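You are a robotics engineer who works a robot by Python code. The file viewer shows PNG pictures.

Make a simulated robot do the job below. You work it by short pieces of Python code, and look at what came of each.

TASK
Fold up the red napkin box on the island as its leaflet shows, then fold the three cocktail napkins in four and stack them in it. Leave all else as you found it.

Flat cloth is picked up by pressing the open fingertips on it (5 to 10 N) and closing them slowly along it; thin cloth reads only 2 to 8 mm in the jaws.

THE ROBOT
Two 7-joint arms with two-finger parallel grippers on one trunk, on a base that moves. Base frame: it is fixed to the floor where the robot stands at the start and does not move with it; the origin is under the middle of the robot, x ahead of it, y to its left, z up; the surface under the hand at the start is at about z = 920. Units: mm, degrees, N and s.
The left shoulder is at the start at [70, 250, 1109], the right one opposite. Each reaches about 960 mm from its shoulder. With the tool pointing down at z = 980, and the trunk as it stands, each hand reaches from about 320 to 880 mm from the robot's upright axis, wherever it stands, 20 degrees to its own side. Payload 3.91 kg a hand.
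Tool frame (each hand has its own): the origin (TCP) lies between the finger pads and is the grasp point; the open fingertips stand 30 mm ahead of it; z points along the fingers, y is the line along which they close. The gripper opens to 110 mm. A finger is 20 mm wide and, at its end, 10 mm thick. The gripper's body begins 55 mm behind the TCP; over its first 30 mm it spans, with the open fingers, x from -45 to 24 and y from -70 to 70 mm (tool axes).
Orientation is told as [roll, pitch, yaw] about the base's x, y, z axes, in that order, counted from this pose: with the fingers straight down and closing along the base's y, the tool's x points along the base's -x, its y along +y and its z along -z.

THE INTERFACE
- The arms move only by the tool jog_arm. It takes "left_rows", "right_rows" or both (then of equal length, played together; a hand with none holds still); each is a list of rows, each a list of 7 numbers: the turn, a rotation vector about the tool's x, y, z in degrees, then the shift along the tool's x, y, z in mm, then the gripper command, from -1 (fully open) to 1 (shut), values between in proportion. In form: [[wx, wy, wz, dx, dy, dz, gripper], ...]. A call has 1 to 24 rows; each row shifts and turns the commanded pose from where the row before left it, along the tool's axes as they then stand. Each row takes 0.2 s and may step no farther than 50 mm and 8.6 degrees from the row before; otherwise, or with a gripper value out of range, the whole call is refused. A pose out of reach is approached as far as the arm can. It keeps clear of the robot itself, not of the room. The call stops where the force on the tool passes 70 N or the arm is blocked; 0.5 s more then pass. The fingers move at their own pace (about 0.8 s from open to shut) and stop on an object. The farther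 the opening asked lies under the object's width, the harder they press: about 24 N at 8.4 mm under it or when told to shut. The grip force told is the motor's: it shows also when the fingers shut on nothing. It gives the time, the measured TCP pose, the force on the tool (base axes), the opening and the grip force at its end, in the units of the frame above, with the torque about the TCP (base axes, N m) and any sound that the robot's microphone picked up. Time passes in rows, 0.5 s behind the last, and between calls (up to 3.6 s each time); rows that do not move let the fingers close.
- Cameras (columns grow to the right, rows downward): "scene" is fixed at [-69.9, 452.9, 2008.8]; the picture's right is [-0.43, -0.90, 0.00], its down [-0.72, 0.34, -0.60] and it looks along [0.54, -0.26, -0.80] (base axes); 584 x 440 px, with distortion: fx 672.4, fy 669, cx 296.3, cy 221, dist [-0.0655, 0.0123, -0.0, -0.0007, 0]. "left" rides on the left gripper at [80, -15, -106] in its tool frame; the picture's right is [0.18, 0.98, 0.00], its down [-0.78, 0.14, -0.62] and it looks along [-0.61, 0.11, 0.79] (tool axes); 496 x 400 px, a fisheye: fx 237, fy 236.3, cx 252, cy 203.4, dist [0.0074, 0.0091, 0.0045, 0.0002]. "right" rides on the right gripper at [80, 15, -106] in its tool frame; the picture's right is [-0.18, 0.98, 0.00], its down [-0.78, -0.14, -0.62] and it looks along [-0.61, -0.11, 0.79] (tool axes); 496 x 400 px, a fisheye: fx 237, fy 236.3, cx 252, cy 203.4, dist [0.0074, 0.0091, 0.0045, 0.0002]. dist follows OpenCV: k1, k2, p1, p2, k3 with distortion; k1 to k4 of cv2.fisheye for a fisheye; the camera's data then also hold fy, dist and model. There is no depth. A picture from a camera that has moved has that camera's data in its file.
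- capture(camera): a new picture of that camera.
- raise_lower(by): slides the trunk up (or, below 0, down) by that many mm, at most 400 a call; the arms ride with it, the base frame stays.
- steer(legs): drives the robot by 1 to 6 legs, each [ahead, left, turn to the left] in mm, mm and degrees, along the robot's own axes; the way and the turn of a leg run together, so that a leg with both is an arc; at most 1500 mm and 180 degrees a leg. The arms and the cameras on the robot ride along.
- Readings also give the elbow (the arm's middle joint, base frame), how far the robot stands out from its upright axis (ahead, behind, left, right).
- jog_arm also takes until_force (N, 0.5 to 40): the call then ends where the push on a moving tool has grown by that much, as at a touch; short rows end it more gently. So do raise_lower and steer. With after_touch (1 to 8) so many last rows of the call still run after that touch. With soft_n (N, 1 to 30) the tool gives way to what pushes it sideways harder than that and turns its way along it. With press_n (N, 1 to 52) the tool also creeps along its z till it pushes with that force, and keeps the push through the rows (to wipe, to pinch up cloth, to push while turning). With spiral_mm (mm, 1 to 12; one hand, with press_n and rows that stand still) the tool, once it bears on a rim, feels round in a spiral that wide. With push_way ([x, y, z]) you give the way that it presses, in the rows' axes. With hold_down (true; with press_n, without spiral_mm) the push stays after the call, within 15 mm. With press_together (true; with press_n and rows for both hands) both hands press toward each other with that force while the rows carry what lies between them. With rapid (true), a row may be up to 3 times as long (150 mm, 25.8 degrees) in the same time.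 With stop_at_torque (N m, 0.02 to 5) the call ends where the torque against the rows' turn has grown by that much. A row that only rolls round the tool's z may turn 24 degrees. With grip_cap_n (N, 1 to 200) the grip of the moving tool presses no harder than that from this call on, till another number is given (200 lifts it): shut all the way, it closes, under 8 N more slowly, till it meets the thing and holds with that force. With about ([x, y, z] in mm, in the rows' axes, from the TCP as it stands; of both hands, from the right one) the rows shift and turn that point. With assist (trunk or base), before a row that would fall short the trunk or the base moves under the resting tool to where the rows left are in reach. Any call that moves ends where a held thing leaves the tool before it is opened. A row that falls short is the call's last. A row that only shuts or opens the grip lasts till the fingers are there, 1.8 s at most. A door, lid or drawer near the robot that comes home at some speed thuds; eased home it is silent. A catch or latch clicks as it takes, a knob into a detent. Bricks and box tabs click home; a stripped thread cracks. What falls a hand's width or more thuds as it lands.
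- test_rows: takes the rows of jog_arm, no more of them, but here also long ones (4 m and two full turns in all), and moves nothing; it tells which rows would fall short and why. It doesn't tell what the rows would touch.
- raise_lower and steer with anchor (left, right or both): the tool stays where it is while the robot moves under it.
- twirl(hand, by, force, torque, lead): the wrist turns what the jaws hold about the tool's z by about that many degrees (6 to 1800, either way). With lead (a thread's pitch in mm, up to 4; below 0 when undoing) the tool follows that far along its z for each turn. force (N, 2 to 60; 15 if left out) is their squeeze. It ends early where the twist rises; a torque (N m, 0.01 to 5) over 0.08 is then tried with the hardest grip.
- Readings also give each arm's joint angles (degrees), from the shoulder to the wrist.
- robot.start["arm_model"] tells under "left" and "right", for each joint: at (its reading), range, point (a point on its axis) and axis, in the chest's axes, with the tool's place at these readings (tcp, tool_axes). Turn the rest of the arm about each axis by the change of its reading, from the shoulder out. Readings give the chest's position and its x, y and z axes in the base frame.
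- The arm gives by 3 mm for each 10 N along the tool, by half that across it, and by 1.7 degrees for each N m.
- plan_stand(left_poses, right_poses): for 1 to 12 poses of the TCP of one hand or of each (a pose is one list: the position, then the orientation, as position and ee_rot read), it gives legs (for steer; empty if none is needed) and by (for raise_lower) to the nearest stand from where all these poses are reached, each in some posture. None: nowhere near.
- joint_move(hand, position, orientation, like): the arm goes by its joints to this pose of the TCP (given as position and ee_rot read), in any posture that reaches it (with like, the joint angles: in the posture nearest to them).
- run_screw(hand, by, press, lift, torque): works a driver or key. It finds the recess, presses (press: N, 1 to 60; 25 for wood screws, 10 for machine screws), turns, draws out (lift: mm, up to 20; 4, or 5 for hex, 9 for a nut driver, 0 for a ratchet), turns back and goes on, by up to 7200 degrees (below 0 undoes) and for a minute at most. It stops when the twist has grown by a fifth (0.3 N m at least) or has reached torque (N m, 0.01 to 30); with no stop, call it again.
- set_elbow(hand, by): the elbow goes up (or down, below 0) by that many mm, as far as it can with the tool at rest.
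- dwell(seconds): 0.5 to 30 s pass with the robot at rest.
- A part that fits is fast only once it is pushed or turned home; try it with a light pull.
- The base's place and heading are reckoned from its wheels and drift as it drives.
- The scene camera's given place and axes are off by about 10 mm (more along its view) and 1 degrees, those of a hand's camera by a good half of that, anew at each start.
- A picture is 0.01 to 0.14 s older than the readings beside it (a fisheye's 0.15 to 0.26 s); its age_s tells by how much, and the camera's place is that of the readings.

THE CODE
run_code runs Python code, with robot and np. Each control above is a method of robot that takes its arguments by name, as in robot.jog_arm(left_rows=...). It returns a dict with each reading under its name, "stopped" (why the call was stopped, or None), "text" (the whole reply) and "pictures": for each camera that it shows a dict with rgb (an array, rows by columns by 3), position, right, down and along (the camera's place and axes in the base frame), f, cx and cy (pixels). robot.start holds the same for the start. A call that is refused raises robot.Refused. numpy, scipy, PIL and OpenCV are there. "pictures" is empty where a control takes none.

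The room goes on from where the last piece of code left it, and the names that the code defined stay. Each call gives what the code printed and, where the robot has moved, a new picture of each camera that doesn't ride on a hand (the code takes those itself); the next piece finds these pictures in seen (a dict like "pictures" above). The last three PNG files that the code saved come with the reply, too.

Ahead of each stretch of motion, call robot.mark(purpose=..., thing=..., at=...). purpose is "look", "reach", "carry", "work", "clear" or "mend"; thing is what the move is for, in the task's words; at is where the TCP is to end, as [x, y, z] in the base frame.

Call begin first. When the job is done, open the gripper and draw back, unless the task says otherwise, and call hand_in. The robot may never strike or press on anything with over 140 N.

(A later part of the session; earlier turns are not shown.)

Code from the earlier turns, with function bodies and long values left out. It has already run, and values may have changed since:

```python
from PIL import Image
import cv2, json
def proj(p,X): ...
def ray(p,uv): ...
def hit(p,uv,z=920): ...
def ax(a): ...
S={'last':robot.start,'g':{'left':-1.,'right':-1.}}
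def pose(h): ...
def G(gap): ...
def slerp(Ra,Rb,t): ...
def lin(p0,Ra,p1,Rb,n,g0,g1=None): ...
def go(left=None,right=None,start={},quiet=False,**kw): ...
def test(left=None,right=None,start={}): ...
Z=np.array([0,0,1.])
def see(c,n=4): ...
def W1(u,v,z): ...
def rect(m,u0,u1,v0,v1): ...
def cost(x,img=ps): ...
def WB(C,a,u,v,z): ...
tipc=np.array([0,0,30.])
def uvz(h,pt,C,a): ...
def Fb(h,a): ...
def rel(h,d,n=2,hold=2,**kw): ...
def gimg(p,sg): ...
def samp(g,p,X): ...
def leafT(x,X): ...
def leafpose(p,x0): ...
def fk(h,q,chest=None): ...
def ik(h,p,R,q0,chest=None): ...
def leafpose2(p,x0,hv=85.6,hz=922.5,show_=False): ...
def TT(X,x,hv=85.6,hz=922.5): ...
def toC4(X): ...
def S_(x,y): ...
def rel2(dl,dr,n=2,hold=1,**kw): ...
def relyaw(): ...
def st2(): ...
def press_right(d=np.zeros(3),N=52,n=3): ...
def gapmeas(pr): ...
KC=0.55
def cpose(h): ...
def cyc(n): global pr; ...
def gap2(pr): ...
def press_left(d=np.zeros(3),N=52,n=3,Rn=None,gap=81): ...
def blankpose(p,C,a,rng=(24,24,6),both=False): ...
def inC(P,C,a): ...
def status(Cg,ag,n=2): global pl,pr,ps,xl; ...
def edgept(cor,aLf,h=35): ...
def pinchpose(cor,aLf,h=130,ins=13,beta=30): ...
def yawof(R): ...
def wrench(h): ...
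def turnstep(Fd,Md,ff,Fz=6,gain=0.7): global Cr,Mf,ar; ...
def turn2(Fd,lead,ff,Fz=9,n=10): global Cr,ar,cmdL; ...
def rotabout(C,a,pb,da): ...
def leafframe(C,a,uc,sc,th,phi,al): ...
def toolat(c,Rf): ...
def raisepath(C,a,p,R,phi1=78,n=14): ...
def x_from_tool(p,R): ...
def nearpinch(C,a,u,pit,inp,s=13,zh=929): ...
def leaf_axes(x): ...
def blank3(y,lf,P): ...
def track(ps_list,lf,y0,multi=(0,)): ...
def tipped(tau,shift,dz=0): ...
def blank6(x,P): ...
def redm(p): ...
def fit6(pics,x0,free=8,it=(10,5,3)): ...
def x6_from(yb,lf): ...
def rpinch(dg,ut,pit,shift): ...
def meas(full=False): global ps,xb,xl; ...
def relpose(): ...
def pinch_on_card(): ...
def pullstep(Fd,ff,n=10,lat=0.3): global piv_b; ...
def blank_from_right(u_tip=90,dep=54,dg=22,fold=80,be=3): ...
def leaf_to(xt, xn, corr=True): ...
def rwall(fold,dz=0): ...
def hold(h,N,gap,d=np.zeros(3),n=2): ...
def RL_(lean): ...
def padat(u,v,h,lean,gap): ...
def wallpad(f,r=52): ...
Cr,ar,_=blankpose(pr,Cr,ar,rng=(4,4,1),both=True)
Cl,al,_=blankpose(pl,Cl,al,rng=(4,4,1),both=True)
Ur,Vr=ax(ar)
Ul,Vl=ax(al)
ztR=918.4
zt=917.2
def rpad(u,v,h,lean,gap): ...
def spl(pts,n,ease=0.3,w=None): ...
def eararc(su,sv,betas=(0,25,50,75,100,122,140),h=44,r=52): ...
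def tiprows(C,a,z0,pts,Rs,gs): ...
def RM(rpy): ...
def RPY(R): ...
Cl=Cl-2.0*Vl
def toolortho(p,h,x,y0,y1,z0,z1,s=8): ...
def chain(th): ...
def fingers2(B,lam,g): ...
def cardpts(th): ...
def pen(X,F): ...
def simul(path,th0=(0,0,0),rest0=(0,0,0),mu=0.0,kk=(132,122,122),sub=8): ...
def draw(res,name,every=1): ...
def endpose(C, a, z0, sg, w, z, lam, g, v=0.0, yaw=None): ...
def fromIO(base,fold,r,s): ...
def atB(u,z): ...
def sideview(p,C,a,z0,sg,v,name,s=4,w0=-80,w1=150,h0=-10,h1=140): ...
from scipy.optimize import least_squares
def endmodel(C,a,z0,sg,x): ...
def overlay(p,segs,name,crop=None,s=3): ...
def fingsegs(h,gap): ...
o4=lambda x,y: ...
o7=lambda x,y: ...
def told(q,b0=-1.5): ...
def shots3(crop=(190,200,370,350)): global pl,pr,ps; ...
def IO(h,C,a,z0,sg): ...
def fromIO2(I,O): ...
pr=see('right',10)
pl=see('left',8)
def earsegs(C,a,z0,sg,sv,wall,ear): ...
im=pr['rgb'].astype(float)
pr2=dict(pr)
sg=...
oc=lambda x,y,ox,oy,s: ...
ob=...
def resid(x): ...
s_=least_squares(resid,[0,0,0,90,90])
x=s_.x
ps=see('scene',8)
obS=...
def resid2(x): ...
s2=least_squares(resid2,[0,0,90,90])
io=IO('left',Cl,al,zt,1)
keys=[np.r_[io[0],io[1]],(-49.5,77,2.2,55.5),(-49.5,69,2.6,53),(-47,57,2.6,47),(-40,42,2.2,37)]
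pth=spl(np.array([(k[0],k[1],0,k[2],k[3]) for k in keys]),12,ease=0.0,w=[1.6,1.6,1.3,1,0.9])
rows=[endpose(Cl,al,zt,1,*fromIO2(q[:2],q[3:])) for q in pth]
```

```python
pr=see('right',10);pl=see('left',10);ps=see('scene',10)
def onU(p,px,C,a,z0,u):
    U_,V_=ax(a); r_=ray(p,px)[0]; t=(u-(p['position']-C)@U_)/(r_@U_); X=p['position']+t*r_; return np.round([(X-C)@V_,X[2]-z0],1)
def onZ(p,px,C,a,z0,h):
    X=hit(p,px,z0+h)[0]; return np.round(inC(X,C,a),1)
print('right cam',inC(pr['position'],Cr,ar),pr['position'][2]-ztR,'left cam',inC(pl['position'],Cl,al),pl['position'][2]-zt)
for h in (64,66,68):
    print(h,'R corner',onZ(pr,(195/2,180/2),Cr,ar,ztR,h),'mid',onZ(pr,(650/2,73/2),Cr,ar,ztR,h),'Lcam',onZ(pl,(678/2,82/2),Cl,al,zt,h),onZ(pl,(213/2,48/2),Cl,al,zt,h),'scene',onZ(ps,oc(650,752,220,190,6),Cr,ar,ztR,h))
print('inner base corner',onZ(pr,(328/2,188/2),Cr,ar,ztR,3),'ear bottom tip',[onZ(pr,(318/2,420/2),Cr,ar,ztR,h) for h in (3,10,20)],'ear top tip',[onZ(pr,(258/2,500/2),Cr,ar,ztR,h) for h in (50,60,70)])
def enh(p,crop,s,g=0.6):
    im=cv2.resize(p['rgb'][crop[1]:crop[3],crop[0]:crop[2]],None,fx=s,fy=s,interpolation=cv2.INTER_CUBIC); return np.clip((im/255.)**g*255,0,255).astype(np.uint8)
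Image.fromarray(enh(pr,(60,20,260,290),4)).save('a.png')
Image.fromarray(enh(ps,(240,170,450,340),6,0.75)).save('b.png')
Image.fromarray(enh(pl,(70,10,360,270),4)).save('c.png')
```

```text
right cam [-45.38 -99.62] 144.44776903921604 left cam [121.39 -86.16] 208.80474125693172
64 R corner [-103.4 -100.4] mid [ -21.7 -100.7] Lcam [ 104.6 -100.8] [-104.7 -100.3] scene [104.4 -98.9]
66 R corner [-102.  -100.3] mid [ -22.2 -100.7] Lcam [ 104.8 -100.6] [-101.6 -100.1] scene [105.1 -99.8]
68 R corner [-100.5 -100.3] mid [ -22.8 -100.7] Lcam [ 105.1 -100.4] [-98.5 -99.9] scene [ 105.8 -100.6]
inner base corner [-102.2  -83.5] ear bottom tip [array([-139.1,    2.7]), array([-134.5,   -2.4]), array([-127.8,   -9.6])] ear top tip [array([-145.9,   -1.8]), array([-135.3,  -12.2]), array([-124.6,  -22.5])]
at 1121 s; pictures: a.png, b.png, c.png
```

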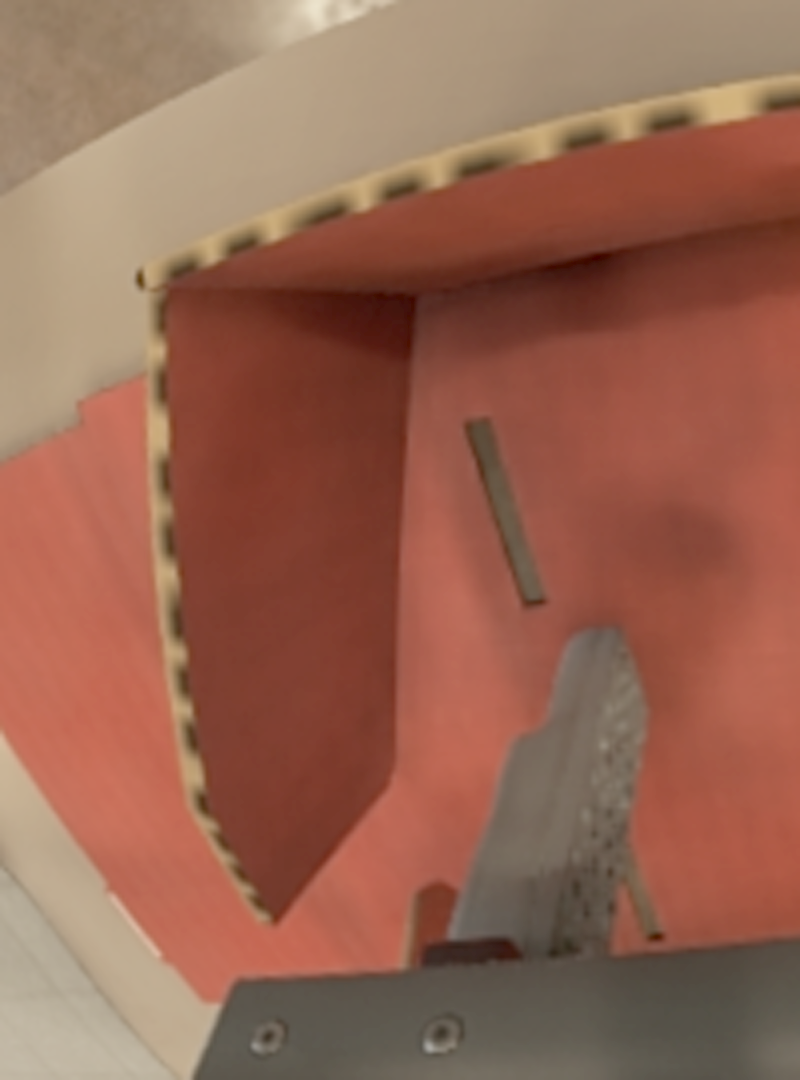

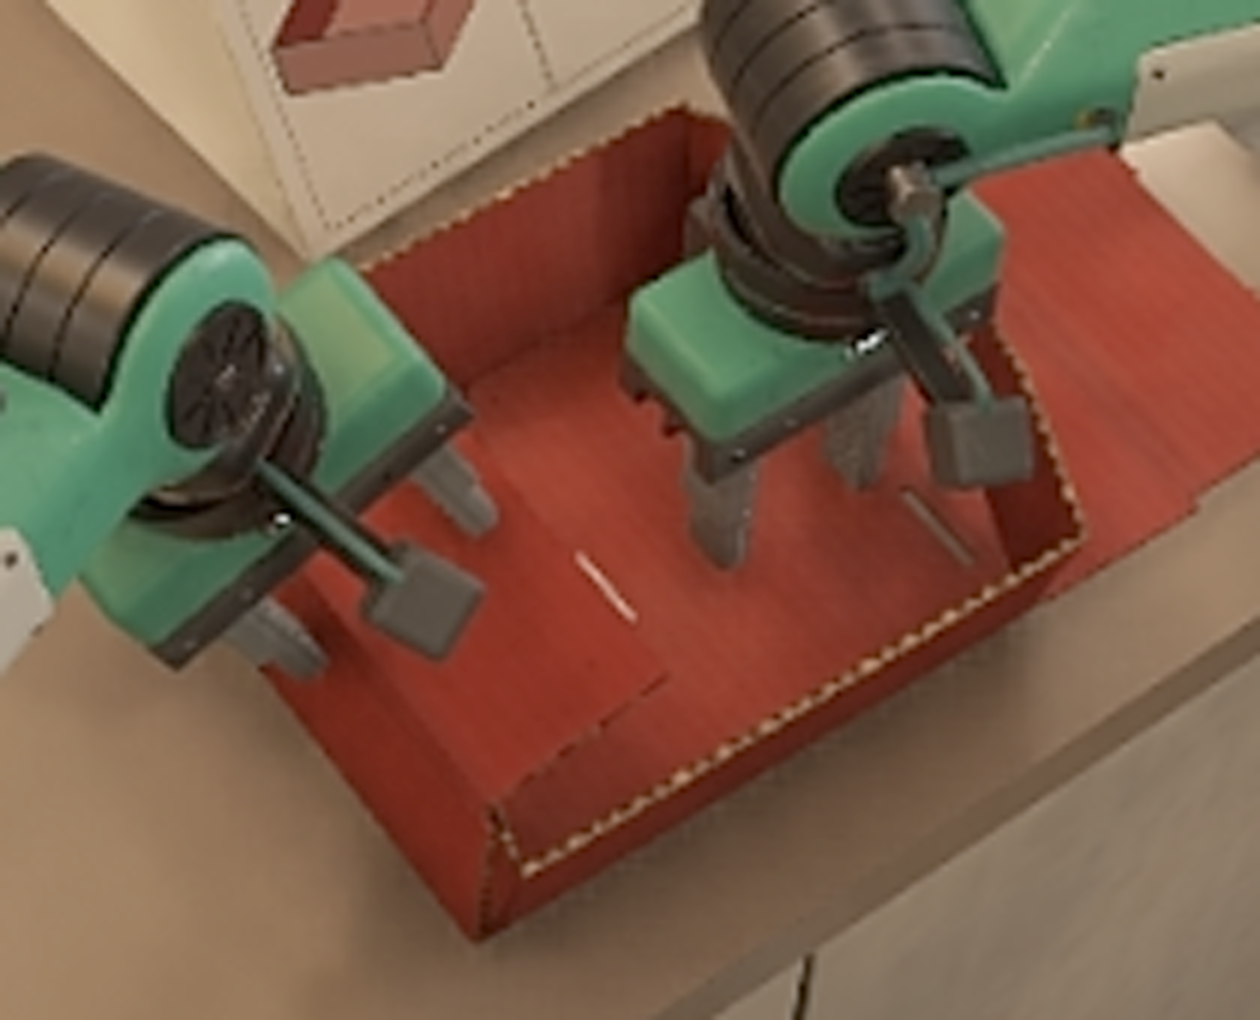

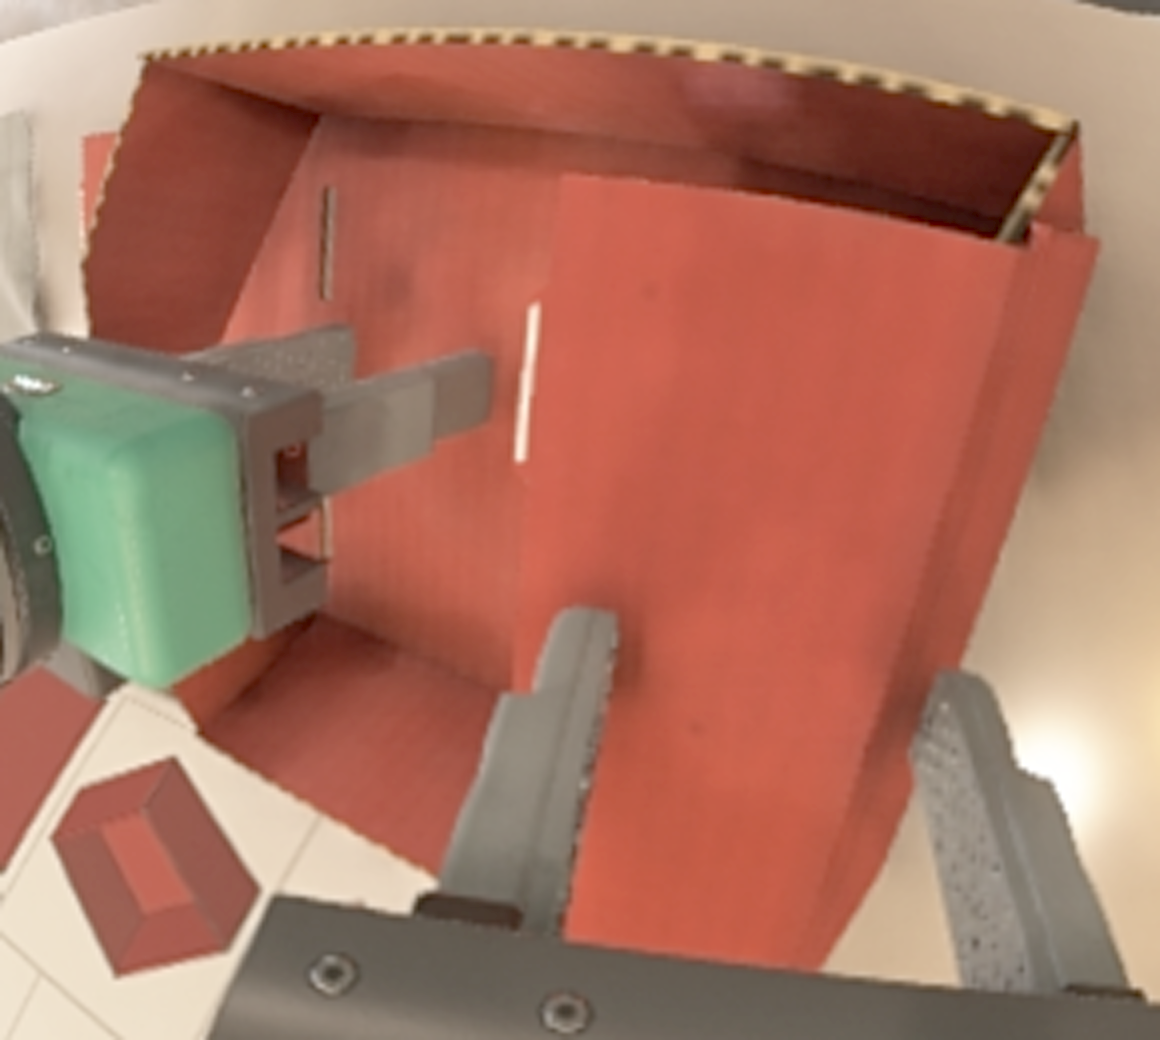

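```python
def earframe(C,a,z0,sg,sv,wall,ear):
    U_,V_=ax(a); w=np.radians(wall); e=np.radians(ear)
    up=np.sin(w)*Z+sv*np.cos(w)*V_; nin=np.cos(w)*Z-sv*np.sin(w)*V_; d=np.cos(e)*sg*U_+np.sin(e)*nin
    return WB(C,a,sg*104.8,sv*85.6,z0+1.5),d,up
pts=[oc(*q,60,20,4) for q in ((160,288),(165,550),(197,805),(272,922),(393,775),(400,550),(414,297))]
for ear in (70,73,76):
    o,d,up=earframe(Cr,ar,ztR,-1,-1,76.8,ear); n=np.cross(d,up); out=[]
    for q in pts:
        r_=ray(pr,q)[0]; t=((o-pr['position'])@n)/(r_@n); X=pr['position']+t*r_-o; out.append((X@d,X@up))
    print(ear,np.round(out,1).tolist())
for h in (64,66): print('far wall',h,onZ(ps,oc(685,105,240,170,6),Cr,ar,ztR,h),onZ(ps,oc(400,253,240,170,6),Cr,ar,ztR,h),onZ(pl,oc(198,733,70,10,4),Cl,al,zt,h),onZ(pl,oc(425,877,70,10,4),Cl,al,zt,h))
print('far base',onZ(ps,oc(480,385,240,170,6),Cr,ar,ztR,3),onZ(pl,oc(510,690,70,10,4),Cl,al,zt,3))
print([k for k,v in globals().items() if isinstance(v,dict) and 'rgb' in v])
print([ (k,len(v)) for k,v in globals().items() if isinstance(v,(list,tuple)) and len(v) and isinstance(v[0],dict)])
```

```text
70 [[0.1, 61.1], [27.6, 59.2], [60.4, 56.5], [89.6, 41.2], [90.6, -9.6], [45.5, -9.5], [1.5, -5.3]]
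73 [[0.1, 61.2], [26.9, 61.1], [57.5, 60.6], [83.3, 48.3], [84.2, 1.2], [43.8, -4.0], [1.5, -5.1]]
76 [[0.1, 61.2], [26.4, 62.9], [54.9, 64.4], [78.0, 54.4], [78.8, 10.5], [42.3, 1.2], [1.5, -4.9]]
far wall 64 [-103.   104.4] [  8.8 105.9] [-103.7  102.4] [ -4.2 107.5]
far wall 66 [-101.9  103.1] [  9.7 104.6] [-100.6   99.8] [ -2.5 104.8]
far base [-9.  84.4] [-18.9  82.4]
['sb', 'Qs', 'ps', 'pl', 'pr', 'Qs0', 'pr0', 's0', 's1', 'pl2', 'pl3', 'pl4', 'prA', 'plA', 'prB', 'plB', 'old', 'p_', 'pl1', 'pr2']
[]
at 1121 s; pictures: none, as the robot has not moved
```

```python
t0=uvz('right',tipc,Cr,ar); t0[2]-=ztR; R0=pose('right')[1]; print(t0,KC)
RQ=RM([0,0,ar-90])
n=16
pts=spl([t0,(-62,-10,50),(-72,-6,98),(-100,-2,110),(-121,0,100)],n,ease=0.4)
Rs=[slerp(R0,RQ,np.clip((i-1)/13,0,1)) for i in range(n)]
gs=[G(44+(100-44)*np.clip((i-8)/5,0,1)) for i in range(n)]
pathR=tiprows(Cr,ar,ztR,pts,Rs,gs); print(np.round(pts))
pL,RL=pose('left'); pathL=lin(pL,RL,pL-2.5*Z,RL,3,S['g']['left'])
print(S['g'])
pathL=lin(pL,RL,pL-2.5*Z,RL,3,G(56))
test(left=pathL,right=pathR)
```

```text
[-62.08 -11.38   4.  ] 0.55
[[ -62.  -11.   10.]
 [ -62.  -11.   18.]
 [ -62.  -11.   27.]
 [ -62.  -11.   36.]
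 [ -62.  -10.   46.]
 [ -62.  -10.   57.]
 [ -63.   -9.   68.]
 [ -64.   -8.   80.]
 [ -68.   -7.   90.]
 [ -73.   -6.  100.]
 [ -82.   -4.  106.]
 [ -92.   -3.  110.]
 [-101.   -2.  110.]
 [-109.   -1.  107.]
 [-116.   -0.  104.]
 [-121.   -0.  100.]]
{'left': 0.2273604327848293, 'right': np.float64(0.19999999999999996)}
every row is in reach
at 1121 s; pictures: scene
```

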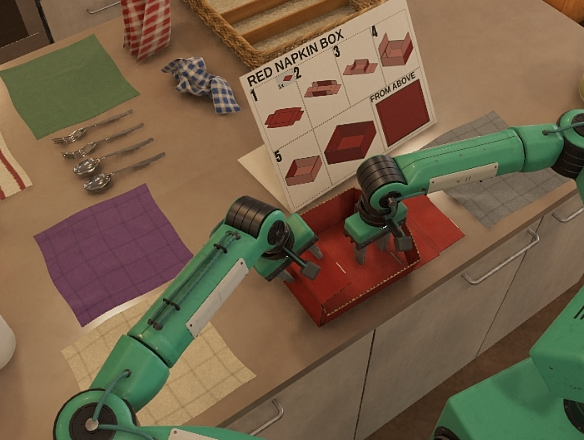

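```python
robot.mark(purpose='reach',thing='right ears of the red napkin box',at=[float(x) for x in pathR[-1][0]])
r=go(left=pathL,right=pathR)
print(IO('left',Cl,al,zt,1),uvz('right',tipc,Cr,ar)-[0,0,ztR])
shots3((240,170,460,340))
```

```text
t 1125.6 stopped: None
  left p [527.3, 185.2, 1013.9] rpy [-24.5, 0.0, 8.4] F [0.9, -1.1, 4.0] M [-0.09, 0.17, -0.17] gap 56.5 gf 1.4 
     q [103.2, 55.8, -94.4, 115.0, 109.0, -70.2, 66.1] elb [305.0, 569.1, 1167.0]
  right p [551.5, -35.1, 1033.2] rpy [-0.4, 0.0, -81.6] F [0.3, -0.1, 0.5] M [0.02, 0.05, -0.03] gap 99.5 gf 0.0 
     q [103.0, 23.0, -89.7, 98.0, -77.2, 93.7, -23.0] elb [436.1, -388.0, 1197.8]
   left joints allow a turn about the tool's z of: [240.0, -110.0] | right joints allow a turn about the tool's z of: [200.0, -150.0] | stops so far: 4, the hardest at 116 N
[[-50.6  81.1]
 [  0.8  57.7]] [-121.96   -0.37   84.8 ]
at 1126 s; pictures: scene, l.png, r.png, s.png
```

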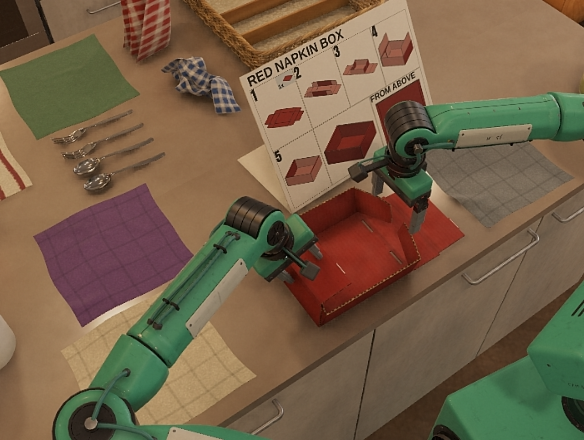

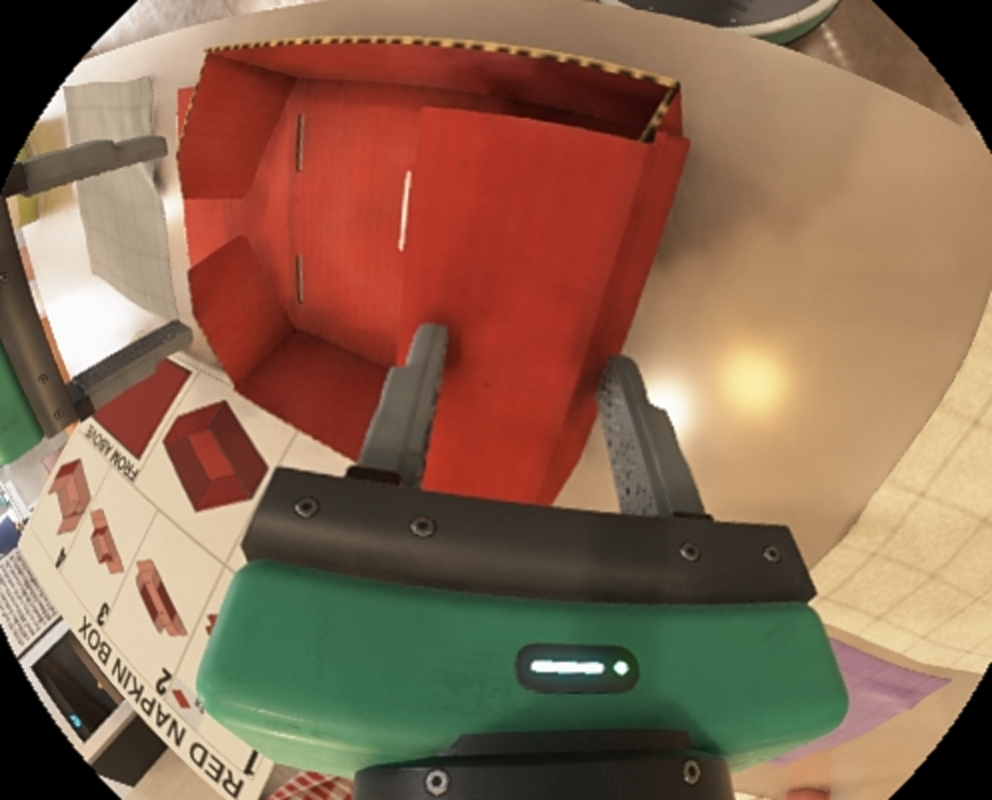

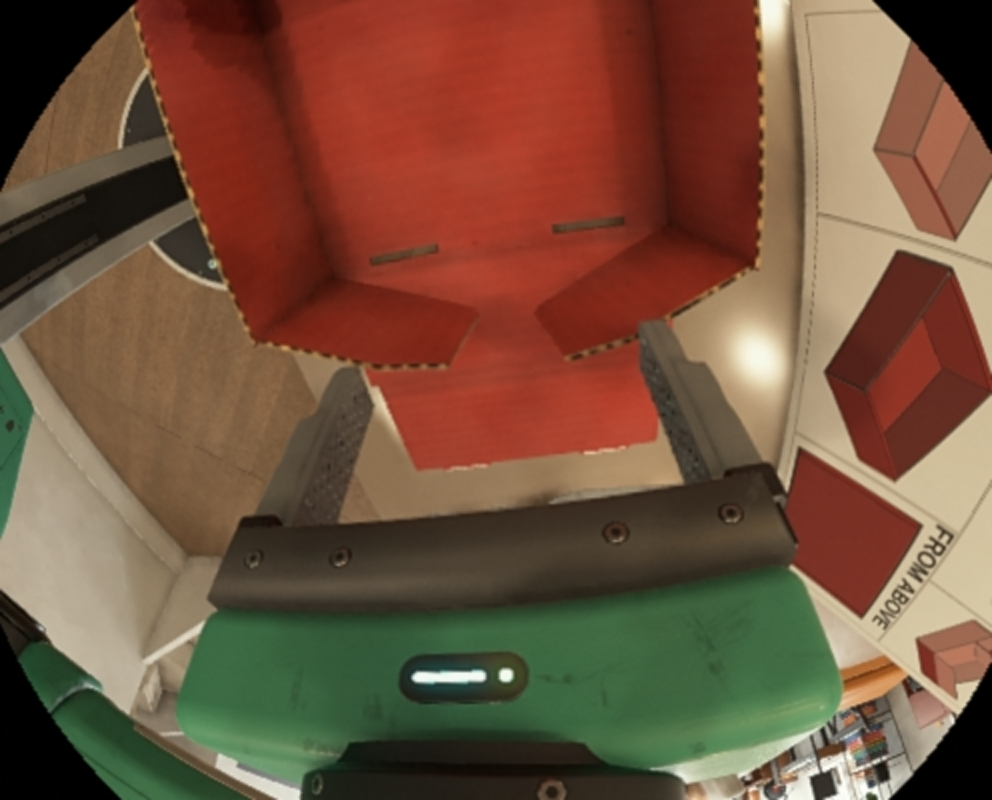

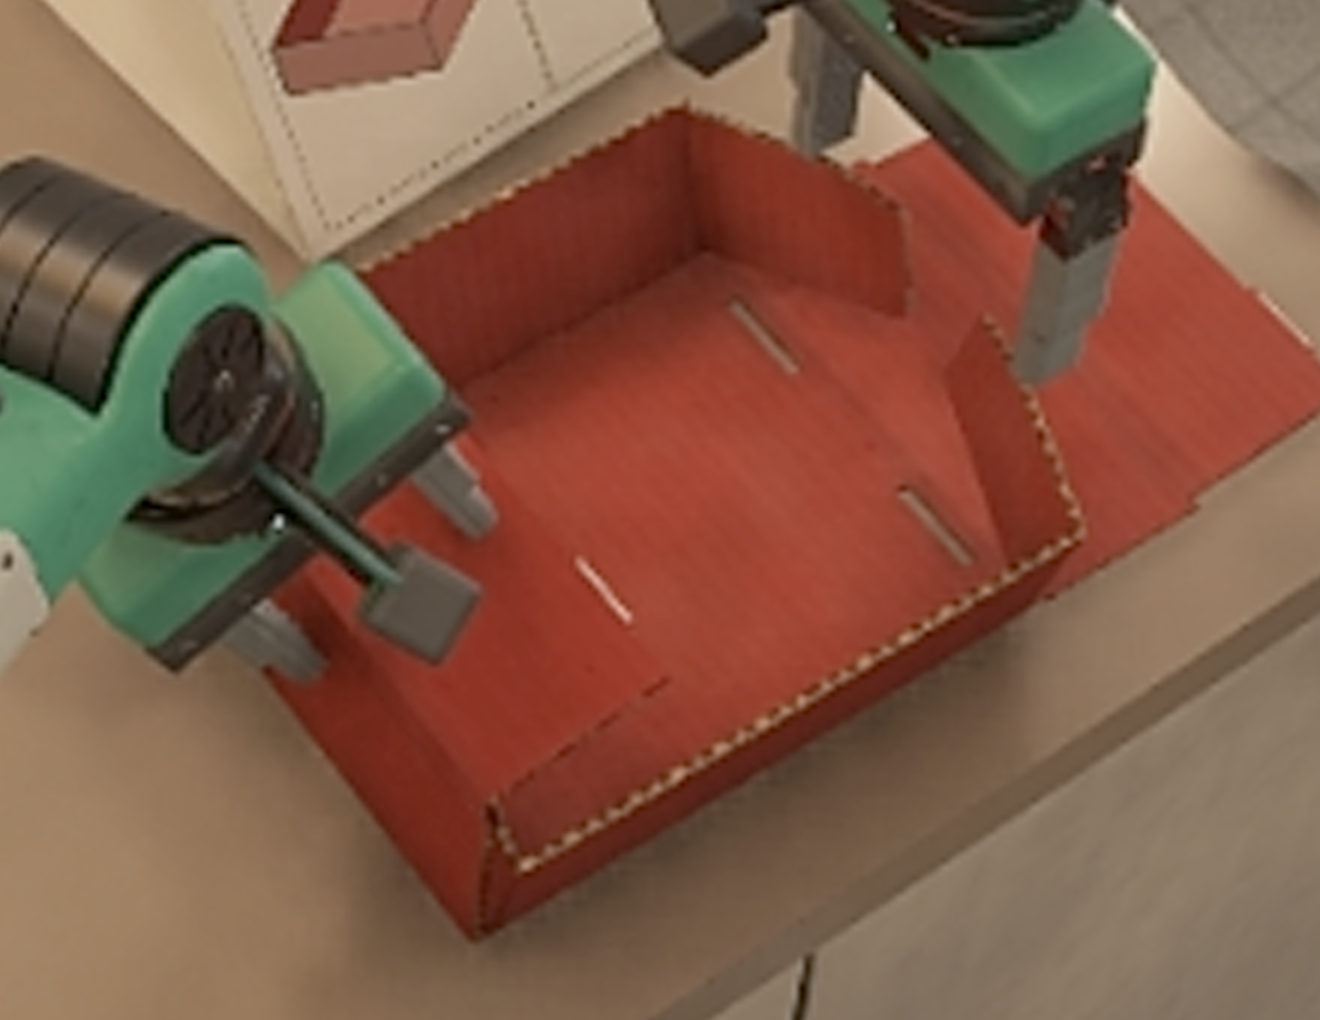

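```python
pr=see('right',8)
h2=lambda x,y:((x+.5)/2-.5,(y+.5)/2-.5)
def boxT(x):
    C=Cr+x[0]*Ur+x[1]*Vr; return C,ar+x[3],ztR+x[2]
obs=np.array([h2(*q) for q in [(371,262),(438,248),(553,230),(624,221),(251,341),(757,265),(446,366),(567,358),(478,312),(537,312),(418,469),(657,438),(140,20),(759,20)]])
def resid(x):
    C,a,z0=boxT(x); X=[WB(C,a,-100.7,v,z0+2) for v in (-63,-28,28,63)]
    fr=[earframe(C,a,z0,-1,-1,x[4],x[6]),earframe(C,a,z0,-1,1,x[5],x[7])]
    X+=[o+x[8]*up for o,d,up in fr]+[o+x[9]*d+x[10]*up for o,d,up in fr]+[o+x[9]*d+x[11]*up for o,d,up in fr]+[WB(C,a,-246.7,v,z0+3) for v in (-80,80)]
    return (proj(pr,np.array(X))-obs[:12]).ravel()
s_=least_squares(lambda x:np.r_[resid(x),0.3*(x[9]-80),0.3*(x[11]-4)],[0,0,0,0,77,73,70,67,64,80,54,5]); print(np.round(s_.x,1),np.round(s_.fun,1))
xe=s_.x; C_,a_,z_=boxT(xe)
sgs=fingsegs('right',99.5)
for sv,w_,e_ in ((-1,xe[4],xe[6]),(1,xe[5],xe[7])):
    o,d,up=earframe(C_,a_,z_,-1,sv,w_,e_); q=[o+3*up,o+xe[8]*up,o+xe[8]*up+55*d,o+xe[10]*up+xe[9]*d,o+xe[11]*up+xe[9]*d,o+3*up]; sgs+=list(zip(q[:-1],q[1:]))
    for ww in (w_,90):
        o,d,up=earframe(C_,a_,z_,-1,sv,ww,e_)
        print(sv,ww,[np.round(np.r_[inC(o+xe[8]*up+s*d,Cr,ar),(o+xe[8]*up+s*d)[2]-ztR],1).tolist() for s in (45,55)])
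overlay(pr,sgs,'a.png',(100,80,400,250),4)
```

```text
[-1.5  0.2  0.7 -0.2 74.1 75.2 71.8 67.7 66.1 81.  45.8  2.1] [ 0.4 -0.9  0.1 -0.9 -0.4 -1.3 -0.1 -1.   1.5  1.2 -0.2  0.9 -1.  -0.6  0.4 -0.4  0.5  0.6 -0.9  0.8 -0.2  0.4  0.2  1.2  0.3 -0.6]
-1 74.1279816495693 [[-120.1, -62.7, 77.4], [-123.3, -53.6, 80.0]]
-1 90 [[-120.2, -43.0, 68.2], [-123.3, -33.5, 68.2]]
1 75.16669852063539 [[-123.6, 62.1, 76.7], [-127.4, 53.2, 79.0]]
1 90 [[-123.5, 43.8, 68.2], [-127.3, 34.5, 68.2]]
at 1126 s; pictures: a.png
```

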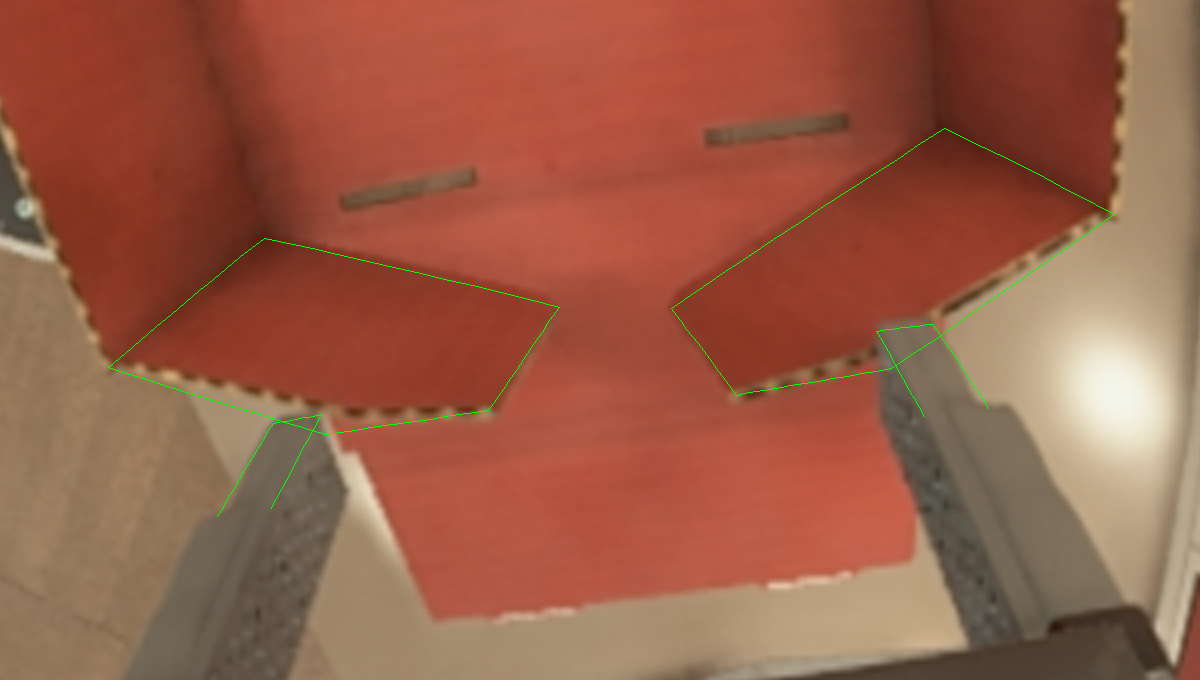

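```python
hs=[80,76,73.5,71.5,69,66.5,64.5,64]; gp_=[100,100,100,94,86,77,69,64]
rowsR=tiprows(Cr,ar,ztR,[(-124.5,0,h) for h in hs],[RQ]*8,[G(g) for g in gp_])
robot.mark(purpose='work',thing='long walls of the red napkin box',at=[float(x) for x in rowsR[-1][0]])
r=go(right=rowsR)
print(IO('left',Cl,al,zt,1),uvz('right',tipc,Cr,ar)-[0,0,ztR])
shots3((240,170,460,340))
```

```text
t 1127.3 stopped: None
  left p [527.1, 186.1, 1012.6] rpy [-24.2, -0.1, 8.4] F [1.6, 1.3, 1.9] M [0.11, 0.15, -0.12] gap 56.2 gf 0.3 
     q [103.2, 55.7, -94.5, 114.9, 108.8, -70.4, 66.2] elb [305.9, 569.0, 1167.1]
  right p [551.6, -37.5, 1017.1] rpy [0.4, 0.0, -81.6] F [-0.9, -1.5, 10.5] M [-0.01, 0.03, -0.06] gap 63.4 gf 0.0 
     q [101.7, 23.6, -90.5, 99.2, -79.2, 92.2, -22.7] elb [437.0, -391.7, 1188.8]
   right joints allow a turn about the tool's z of: [200.0, -150.0] | stops so far: 4, the hardest at 116 N
[[-49.5  79.6]
 [  1.8  56.5]] [-124.35   -0.21   68.7 ]
at 1127 s; pictures: scene, l.png, r.png, s.png
```

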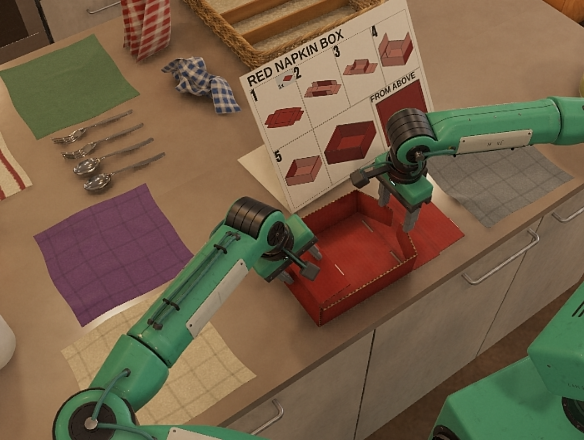

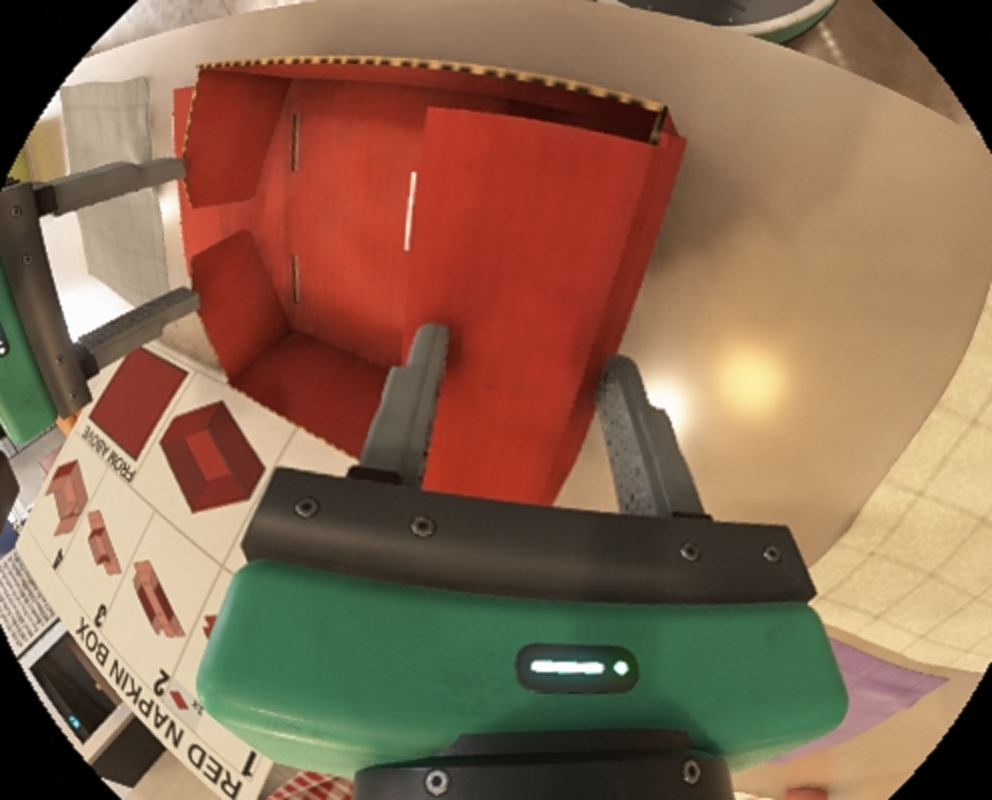

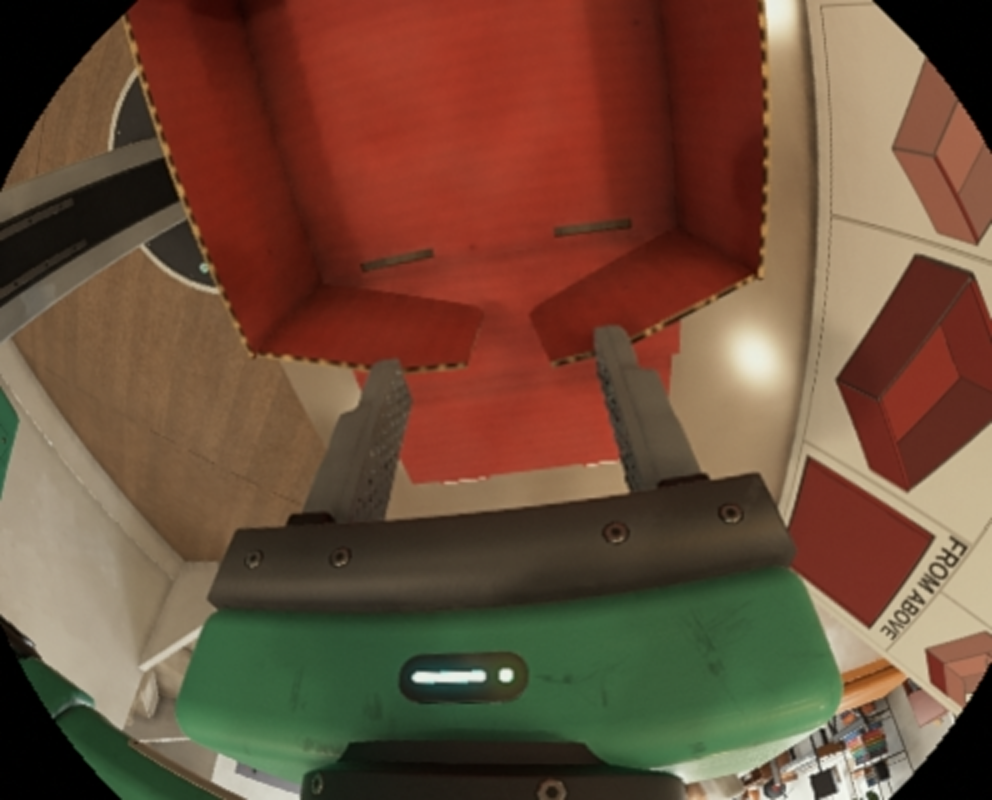

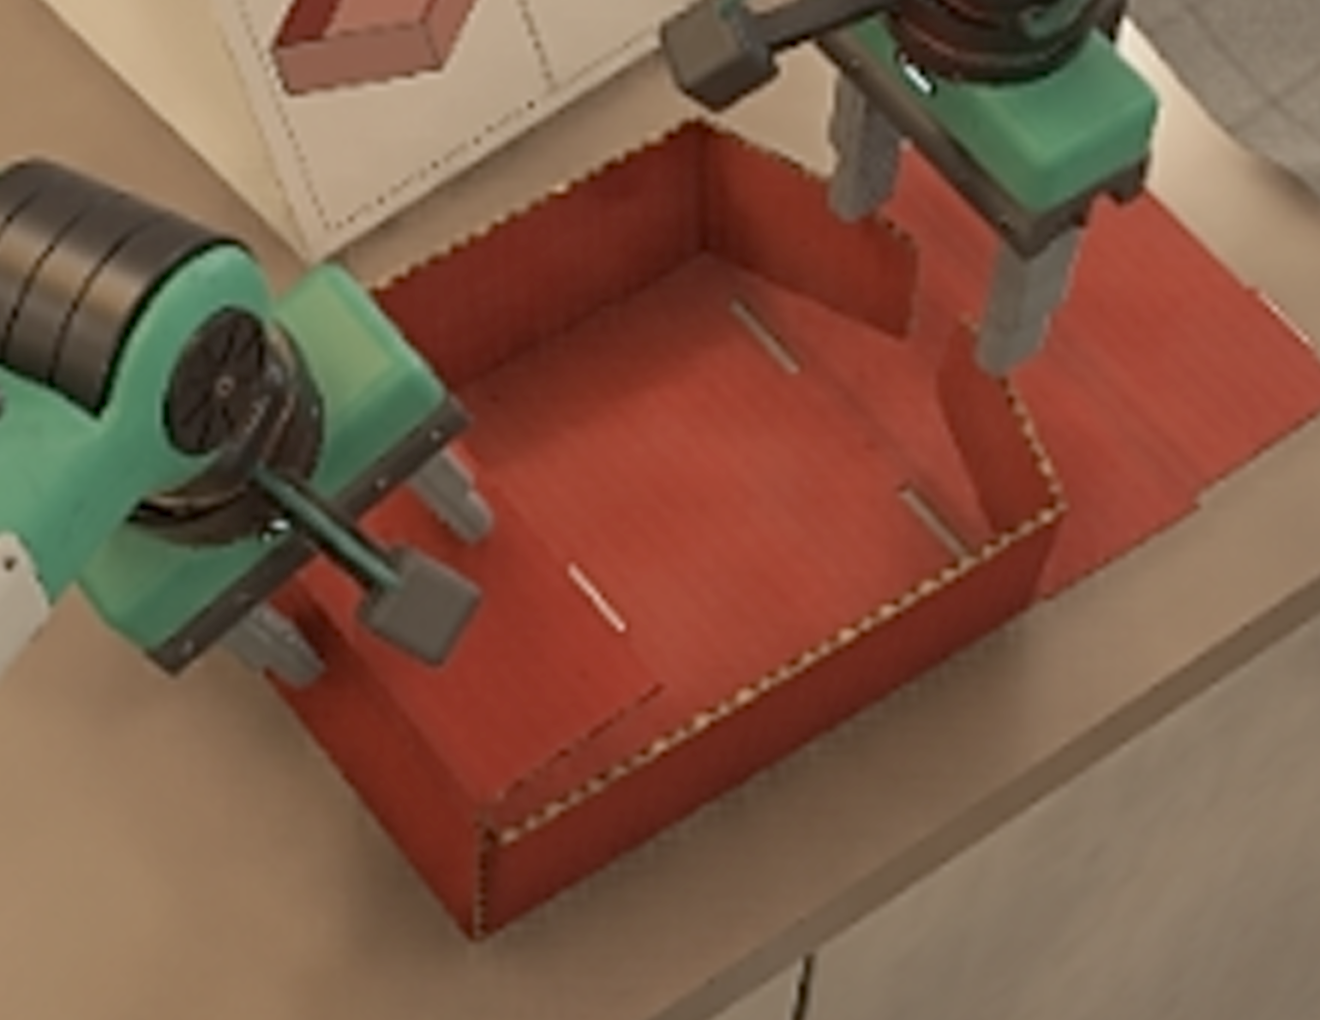

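```python
def wallang(p,C,a,z0,pxs):
    out=[]
    for q in pxs:
        best=None
        for th in np.arange(60,110,0.1):
            for sv in (-1,1):
                o,d,up=earframe(C,a,z0,-1,sv,th,70); X=o+65.5*up; U_,V_=ax(a)
                r_=ray(p,q)[0]; n=np.cross(r_,U_); n/=np.linalg.norm(n); e=abs((X-p['position'])@n)
                if best is None or e<best[0]: best=(e,sv,th)
        out.append((best[1],round(best[2],1)))
    return out
print(wallang(pr,C_,a_,z_,[h2(249,352),h2(762,274),h2(133,40),h2(765,100)]),wallang(pl,Cl+1.5*Vl,al,zt-1.6,[h2(666,107),h2(440,62),h2(228,382)]))
```

```text
[(-1, np.float64(82.9)), (1, np.float64(80.2)), (-1, np.float64(84.1)), (1, np.float64(81.0))] [(-1, np.float64(83.3)), (-1, np.float64(82.9)), (1, np.float64(79.9))]
at 1127 s; pictures: none, as the robot has not moved
```

```python
p0,R0=pose('right')
rowsR=[(p0-dv*Vr-dz*Z,R0,G(g)) for dv,dz,g in ((0.5,1.2,63.5),(1.1,2.2,58),(1.7,3,52),(1.7,3,46))]
robot.mark(purpose='work',thing='long walls of the red napkin box',at=[float(x) for x in rowsR[-1][0]])
r=go(right=rowsR)
print(IO('left',Cl,al,zt,1),uvz('right',tipc,Cr,ar)-[0,0,ztR])
shots3((240,170,460,340))
```

```text
t 1128.2 stopped: None
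  left p [527.3, 185.7, 1012.4] rpy [-24.2, 0.0, 8.4] F [0.4, -0.2, 2.1] M [0.06, 0.18, -0.13] gap 56.3 gf 0.7 
     q [103.3, 55.7, -94.5, 115.0, 108.9, -70.4, 66.2] elb [305.9, 569.0, 1167.1]
  right p [551.1, -37.5, 1012.2] rpy [0.3, 0.1, -81.7] F [3.8, -0.7, 7.8] M [0.04, 0.12, -0.05] gap 45.1 gf 0.1 
     q [101.4, 23.7, -90.7, 99.5, -79.5, 91.9, -22.4] elb [436.9, -392.9, 1186.8]
   right joints allow a turn about the tool's z of: [200.0, -150.0] | stops so far: 4, the hardest at 116 N
[[-49.9  79.4]
 [  1.4  56.3]] [-124.23   -0.76   63.8 ]
at 1128 s; pictures: scene, l.png, r.png, s.png
```

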